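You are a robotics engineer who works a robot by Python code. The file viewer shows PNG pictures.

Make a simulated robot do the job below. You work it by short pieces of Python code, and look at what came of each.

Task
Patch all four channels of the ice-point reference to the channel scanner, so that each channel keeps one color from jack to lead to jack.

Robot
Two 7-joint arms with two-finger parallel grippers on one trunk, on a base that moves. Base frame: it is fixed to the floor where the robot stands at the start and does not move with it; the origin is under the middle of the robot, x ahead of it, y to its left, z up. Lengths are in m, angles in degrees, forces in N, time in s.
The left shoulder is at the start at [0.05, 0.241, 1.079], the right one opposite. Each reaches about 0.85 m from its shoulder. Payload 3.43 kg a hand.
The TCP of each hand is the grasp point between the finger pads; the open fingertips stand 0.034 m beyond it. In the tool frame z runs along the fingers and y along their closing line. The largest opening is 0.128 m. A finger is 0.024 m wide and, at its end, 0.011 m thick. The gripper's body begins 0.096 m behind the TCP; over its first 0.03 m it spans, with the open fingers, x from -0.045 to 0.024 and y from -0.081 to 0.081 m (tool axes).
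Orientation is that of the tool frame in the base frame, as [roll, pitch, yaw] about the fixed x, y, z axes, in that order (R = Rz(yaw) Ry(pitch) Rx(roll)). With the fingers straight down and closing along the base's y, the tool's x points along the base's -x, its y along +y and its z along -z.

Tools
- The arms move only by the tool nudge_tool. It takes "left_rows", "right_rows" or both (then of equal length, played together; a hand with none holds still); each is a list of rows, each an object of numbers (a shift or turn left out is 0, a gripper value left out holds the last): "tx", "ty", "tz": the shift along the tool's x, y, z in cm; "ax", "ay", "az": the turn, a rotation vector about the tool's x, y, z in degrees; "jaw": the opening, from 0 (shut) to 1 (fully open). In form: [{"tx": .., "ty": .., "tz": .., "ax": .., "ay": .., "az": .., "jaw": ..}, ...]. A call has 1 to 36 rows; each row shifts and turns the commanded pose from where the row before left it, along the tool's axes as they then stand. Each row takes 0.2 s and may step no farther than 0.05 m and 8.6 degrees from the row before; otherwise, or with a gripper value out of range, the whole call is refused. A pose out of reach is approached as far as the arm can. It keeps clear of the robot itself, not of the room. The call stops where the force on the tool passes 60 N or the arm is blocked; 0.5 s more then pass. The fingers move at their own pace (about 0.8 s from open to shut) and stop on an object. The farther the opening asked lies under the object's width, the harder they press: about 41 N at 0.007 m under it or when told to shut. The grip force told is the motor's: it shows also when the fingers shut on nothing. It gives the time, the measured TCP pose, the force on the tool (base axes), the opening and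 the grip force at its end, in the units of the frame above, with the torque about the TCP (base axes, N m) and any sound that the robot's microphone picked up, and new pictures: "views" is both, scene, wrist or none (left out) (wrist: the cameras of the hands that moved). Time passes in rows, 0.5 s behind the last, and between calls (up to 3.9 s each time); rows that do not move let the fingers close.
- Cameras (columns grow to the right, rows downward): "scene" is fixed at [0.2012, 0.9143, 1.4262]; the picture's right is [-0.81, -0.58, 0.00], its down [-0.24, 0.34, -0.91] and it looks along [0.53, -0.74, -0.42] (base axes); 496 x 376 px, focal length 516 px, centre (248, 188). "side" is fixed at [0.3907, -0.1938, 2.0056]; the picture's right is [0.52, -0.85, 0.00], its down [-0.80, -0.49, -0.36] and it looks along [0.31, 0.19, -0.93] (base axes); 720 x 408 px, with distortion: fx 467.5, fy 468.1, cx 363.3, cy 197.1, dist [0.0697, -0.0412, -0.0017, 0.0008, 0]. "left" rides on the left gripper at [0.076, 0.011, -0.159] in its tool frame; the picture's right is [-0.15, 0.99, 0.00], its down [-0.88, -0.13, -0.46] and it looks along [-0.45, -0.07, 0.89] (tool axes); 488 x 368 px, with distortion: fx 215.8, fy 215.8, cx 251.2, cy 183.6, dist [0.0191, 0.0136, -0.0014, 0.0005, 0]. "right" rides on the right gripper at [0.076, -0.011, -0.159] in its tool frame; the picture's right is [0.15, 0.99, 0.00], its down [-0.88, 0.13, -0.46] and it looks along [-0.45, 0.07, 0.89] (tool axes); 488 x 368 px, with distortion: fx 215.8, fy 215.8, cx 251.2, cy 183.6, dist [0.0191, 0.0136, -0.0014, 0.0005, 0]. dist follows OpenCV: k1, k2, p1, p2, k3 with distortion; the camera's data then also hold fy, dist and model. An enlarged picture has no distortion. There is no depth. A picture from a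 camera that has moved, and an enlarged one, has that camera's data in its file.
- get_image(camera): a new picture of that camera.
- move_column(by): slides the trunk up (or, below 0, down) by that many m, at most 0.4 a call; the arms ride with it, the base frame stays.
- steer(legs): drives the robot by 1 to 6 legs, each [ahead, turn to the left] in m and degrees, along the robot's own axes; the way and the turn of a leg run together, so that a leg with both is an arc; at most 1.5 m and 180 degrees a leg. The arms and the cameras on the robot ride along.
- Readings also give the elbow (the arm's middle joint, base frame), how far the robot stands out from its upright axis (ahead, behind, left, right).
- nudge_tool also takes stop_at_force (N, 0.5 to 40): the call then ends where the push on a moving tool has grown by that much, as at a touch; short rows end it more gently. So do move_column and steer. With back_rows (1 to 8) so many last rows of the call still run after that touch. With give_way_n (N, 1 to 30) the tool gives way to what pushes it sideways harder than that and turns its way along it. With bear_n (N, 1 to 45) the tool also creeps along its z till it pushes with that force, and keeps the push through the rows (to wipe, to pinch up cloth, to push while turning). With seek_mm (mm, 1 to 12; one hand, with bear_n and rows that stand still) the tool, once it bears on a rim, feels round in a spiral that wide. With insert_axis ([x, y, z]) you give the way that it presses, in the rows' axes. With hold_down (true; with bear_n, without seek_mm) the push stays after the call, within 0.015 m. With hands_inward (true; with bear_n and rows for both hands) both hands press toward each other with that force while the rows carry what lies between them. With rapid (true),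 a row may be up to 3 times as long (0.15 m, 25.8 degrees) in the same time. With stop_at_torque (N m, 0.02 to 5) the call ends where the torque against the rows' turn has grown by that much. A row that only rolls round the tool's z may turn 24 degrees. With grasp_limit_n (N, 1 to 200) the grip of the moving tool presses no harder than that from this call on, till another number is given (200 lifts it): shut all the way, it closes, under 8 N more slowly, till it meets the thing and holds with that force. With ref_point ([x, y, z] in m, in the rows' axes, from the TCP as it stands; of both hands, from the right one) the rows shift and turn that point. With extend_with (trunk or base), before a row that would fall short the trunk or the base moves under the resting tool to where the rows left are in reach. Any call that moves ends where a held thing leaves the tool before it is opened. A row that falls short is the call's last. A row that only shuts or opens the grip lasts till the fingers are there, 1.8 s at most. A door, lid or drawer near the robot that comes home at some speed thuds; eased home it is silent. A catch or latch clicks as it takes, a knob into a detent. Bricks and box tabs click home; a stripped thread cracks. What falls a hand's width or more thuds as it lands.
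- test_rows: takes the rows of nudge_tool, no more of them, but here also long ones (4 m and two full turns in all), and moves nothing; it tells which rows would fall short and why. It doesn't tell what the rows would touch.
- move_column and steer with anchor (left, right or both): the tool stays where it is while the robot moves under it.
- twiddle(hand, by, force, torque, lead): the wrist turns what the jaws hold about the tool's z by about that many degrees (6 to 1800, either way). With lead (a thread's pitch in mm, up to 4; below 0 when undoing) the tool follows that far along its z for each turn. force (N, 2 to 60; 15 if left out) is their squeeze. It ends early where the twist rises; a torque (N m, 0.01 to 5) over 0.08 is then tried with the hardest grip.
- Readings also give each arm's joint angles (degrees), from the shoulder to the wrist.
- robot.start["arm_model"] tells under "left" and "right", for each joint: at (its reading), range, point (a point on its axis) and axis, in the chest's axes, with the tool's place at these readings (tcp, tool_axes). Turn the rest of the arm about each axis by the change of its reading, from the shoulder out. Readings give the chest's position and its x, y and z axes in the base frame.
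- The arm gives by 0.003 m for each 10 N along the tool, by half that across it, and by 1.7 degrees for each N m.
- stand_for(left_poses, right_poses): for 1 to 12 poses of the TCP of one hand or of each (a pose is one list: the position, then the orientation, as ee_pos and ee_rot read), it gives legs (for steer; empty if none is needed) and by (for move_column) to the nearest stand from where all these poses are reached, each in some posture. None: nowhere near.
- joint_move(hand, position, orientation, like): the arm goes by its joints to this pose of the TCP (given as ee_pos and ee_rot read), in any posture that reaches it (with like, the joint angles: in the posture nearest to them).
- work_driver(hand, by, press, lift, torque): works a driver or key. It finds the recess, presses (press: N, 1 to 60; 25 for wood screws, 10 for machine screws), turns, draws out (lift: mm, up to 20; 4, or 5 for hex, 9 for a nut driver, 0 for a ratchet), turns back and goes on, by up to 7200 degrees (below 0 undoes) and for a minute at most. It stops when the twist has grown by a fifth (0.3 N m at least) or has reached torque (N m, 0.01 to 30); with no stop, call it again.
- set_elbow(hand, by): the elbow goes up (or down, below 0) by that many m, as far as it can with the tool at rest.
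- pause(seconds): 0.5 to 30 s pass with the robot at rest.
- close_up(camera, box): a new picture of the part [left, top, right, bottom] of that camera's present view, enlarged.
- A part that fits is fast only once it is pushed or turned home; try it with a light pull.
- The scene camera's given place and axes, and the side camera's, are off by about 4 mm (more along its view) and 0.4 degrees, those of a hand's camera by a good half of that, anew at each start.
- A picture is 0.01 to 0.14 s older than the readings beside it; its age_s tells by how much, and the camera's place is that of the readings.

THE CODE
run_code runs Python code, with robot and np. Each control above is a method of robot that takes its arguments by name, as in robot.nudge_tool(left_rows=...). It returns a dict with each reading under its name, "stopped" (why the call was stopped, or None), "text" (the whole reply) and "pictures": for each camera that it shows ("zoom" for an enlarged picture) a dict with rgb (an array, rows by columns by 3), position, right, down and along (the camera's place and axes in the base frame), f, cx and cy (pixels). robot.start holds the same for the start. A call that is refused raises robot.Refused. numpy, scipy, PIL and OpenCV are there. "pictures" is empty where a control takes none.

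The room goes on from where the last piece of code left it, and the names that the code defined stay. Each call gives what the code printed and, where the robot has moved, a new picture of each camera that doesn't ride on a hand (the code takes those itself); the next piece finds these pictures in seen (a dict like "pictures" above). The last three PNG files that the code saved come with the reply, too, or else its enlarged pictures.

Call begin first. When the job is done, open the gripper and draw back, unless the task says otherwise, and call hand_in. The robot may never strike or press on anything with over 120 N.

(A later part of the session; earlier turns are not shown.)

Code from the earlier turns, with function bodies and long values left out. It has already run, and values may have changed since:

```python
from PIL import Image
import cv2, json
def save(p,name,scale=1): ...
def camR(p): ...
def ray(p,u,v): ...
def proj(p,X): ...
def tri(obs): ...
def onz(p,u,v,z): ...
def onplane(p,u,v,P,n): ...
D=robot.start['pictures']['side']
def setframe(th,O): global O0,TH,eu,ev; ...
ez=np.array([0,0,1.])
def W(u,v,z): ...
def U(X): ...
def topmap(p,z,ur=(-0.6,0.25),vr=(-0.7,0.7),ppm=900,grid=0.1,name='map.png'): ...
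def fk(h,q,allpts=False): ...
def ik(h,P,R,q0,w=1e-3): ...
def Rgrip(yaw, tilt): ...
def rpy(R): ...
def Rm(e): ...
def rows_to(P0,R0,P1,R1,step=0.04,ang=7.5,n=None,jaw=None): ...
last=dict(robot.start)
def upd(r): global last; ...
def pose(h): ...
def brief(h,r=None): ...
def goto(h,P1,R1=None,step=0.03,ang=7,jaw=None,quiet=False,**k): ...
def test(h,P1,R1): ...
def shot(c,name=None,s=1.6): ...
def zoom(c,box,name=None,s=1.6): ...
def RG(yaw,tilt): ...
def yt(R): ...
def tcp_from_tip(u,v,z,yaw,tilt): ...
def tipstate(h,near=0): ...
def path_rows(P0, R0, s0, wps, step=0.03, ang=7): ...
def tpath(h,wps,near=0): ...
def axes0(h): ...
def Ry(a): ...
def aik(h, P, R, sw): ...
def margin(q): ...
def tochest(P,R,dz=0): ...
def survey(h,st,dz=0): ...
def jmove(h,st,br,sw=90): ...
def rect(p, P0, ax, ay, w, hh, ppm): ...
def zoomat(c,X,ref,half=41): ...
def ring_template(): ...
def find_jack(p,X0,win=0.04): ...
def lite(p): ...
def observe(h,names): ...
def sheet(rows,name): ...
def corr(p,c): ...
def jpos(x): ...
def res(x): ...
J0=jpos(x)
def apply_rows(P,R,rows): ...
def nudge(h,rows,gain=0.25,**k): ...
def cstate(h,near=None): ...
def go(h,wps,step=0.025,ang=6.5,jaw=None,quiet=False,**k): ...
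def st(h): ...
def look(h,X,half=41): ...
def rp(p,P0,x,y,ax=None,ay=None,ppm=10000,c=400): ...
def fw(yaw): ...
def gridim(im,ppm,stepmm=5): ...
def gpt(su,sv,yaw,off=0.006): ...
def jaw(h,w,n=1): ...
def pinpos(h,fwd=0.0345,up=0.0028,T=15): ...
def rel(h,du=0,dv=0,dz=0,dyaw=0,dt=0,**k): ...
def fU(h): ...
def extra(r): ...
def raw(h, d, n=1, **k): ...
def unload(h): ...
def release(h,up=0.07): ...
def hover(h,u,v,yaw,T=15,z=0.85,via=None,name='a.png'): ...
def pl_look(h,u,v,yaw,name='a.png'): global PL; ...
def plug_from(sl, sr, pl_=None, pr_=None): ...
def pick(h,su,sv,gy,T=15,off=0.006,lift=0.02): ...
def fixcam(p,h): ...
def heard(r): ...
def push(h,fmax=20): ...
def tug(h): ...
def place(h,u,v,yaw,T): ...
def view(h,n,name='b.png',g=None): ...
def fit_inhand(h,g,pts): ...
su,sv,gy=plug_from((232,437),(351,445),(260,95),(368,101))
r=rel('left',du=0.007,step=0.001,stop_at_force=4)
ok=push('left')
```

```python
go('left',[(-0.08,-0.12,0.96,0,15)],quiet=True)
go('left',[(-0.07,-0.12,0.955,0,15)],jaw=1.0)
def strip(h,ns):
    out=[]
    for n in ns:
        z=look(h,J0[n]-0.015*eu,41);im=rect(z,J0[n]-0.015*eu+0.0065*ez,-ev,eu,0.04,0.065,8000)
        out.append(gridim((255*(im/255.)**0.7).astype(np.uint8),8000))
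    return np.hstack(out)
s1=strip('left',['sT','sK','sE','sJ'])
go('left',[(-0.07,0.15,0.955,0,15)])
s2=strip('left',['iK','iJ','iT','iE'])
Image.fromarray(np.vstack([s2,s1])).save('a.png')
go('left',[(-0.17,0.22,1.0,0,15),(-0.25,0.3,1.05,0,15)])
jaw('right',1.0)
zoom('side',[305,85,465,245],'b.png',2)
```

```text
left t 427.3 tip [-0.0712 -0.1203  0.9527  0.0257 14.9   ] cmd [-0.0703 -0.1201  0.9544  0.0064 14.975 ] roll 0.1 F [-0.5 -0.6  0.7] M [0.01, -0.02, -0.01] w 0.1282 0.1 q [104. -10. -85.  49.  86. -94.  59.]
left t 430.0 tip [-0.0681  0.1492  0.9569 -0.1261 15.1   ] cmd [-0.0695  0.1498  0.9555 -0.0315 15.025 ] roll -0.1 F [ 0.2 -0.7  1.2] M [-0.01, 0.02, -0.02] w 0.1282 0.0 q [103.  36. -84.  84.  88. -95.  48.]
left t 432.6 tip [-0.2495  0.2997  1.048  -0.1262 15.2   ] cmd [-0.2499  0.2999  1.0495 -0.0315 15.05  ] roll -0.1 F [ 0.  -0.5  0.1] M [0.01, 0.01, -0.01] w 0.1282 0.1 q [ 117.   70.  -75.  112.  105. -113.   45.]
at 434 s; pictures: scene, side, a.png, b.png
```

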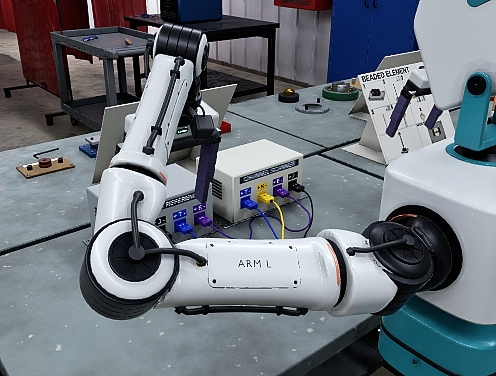

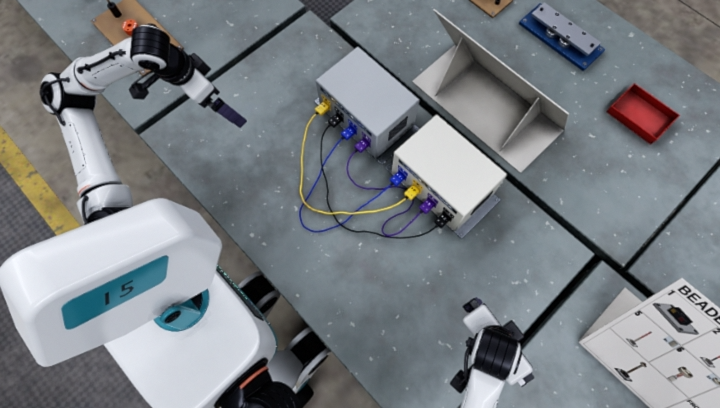

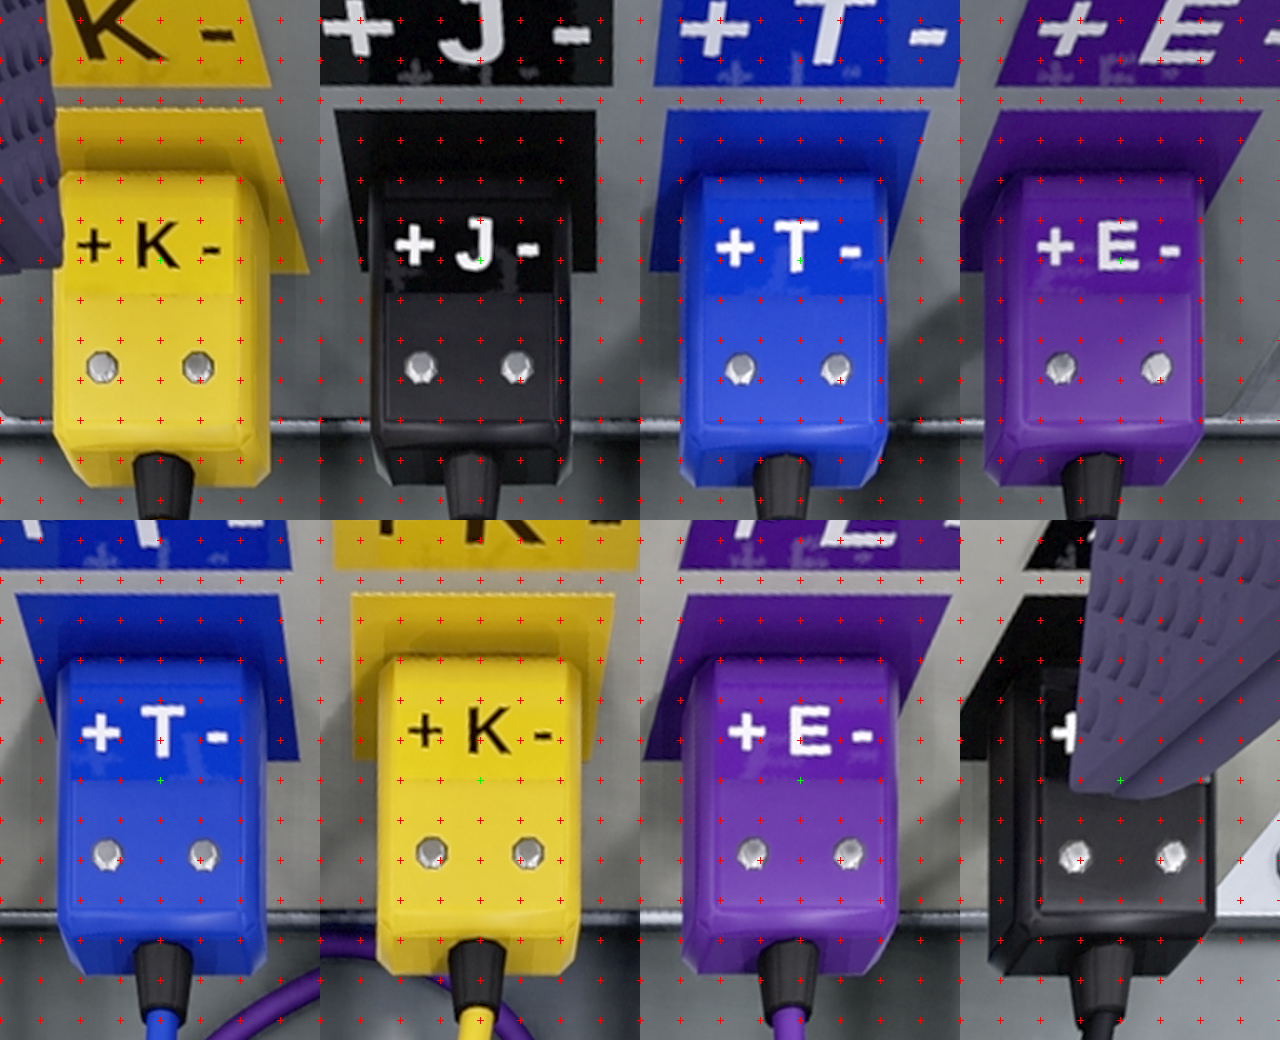

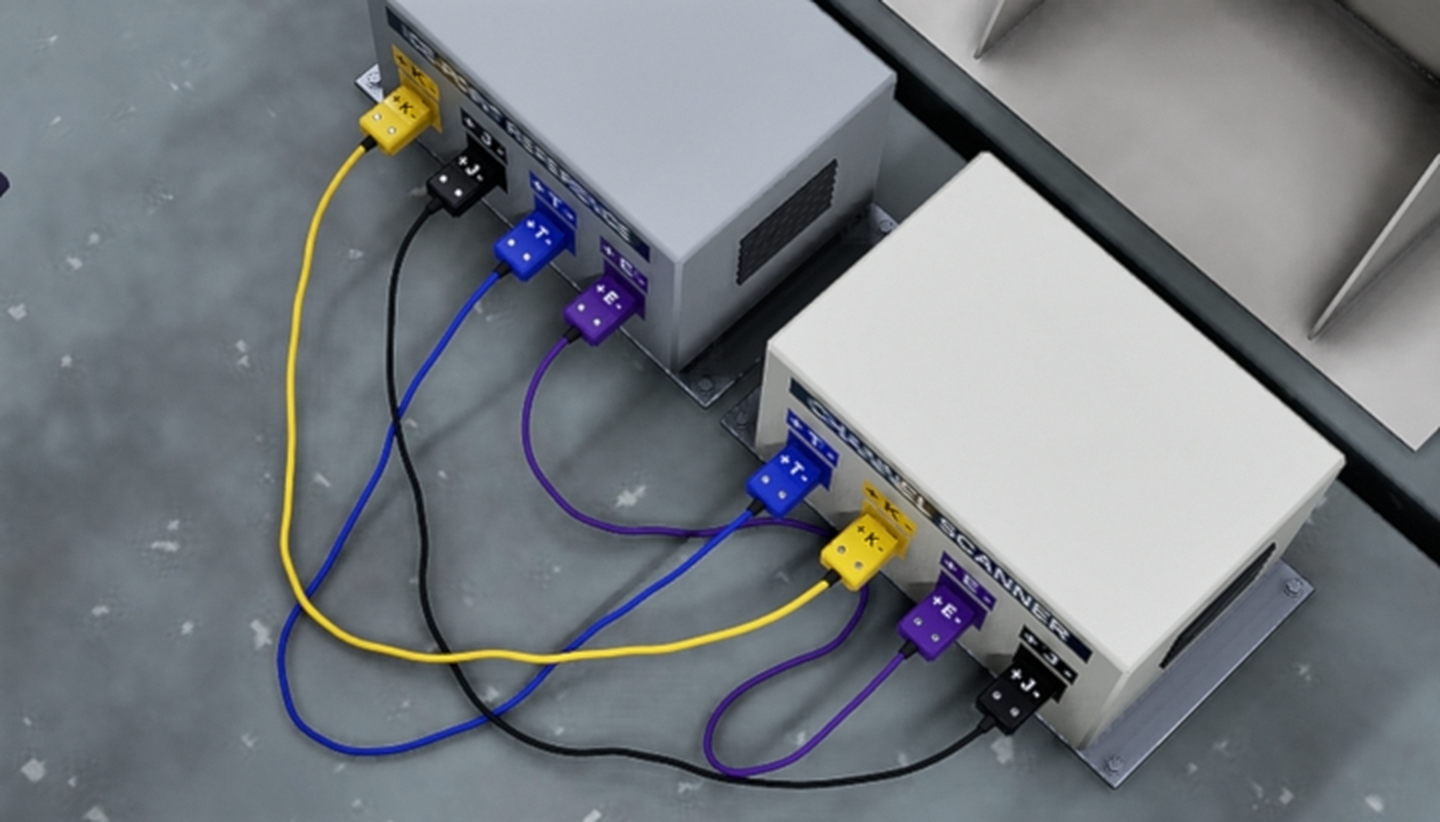

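```python
a=zoom('side',[305,85,465,245]);r=upd(robot.pause(seconds=5));extra(r);b=zoom('side',[305,85,465,245],'a.png',1.5)
d=cv2.GaussianBlur(np.abs(a['rgb'].astype(np.float32)-b['rgb']).mean(2),(0,0),2);print(d.max(),d.mean())
Image.fromarray(np.vstack([D['rgb'],shot('side')['rgb']])).save('b.png')
print(last['left_grip_width'],last['right_grip_width'])
```

```text
26.104439 2.7661357
0.1282 0.128
at 439 s; pictures: scene, side, a.png, b.png
```

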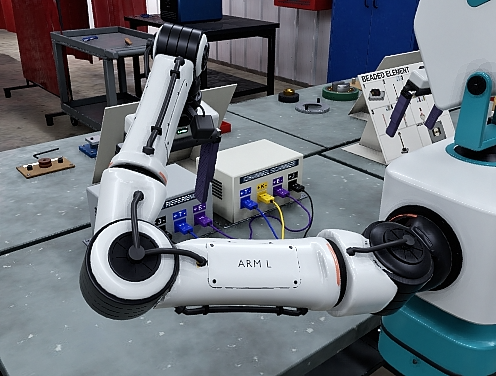

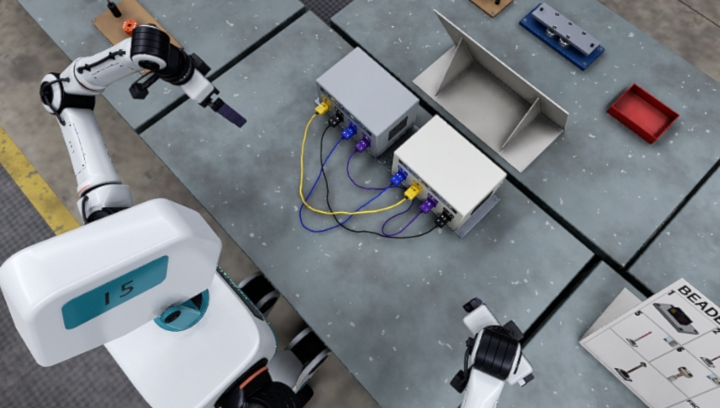

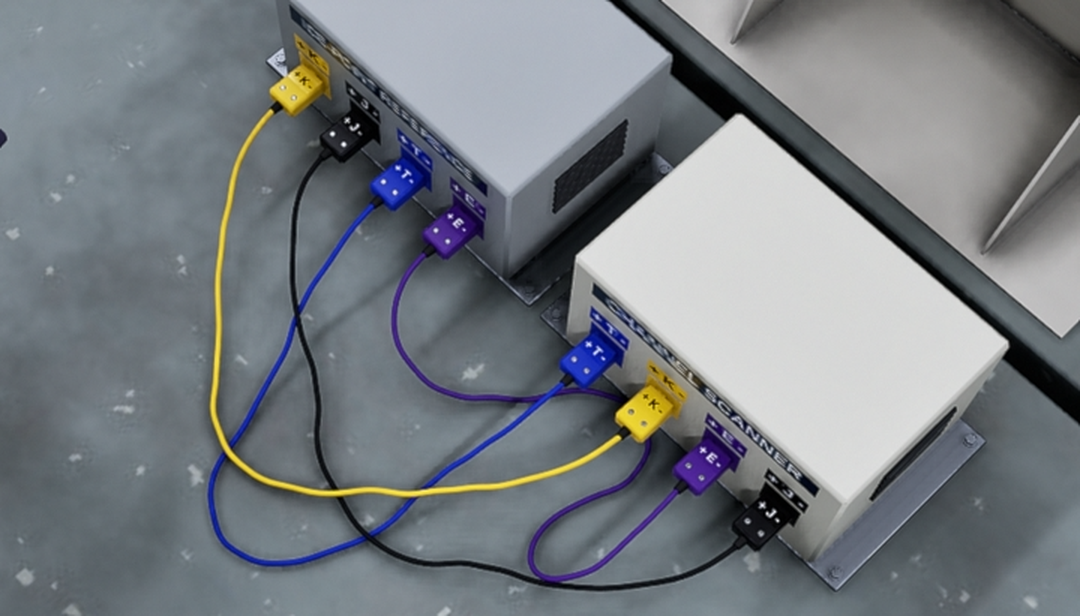

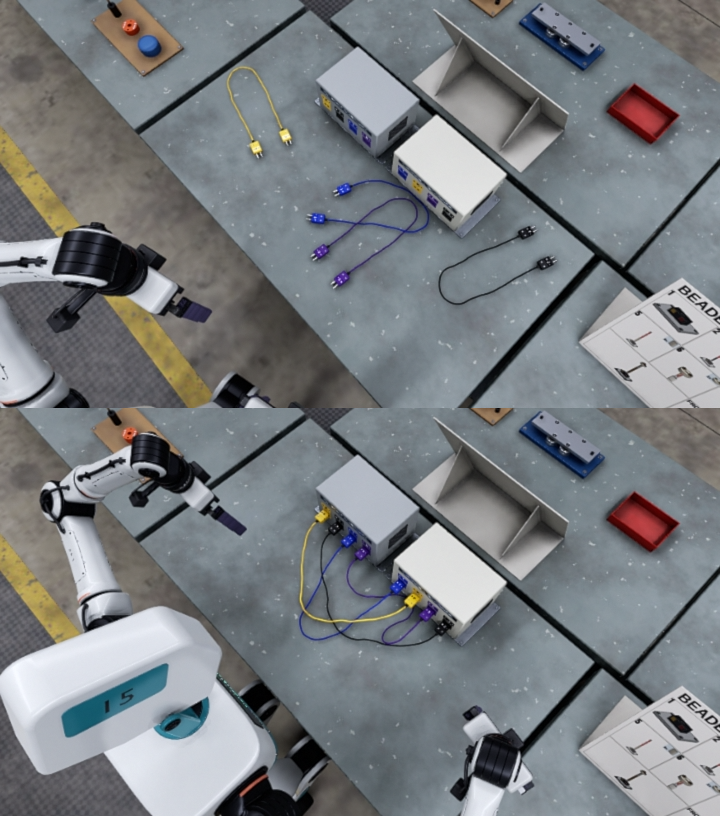

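Request:
hand_in()

```text
Handed in.
```

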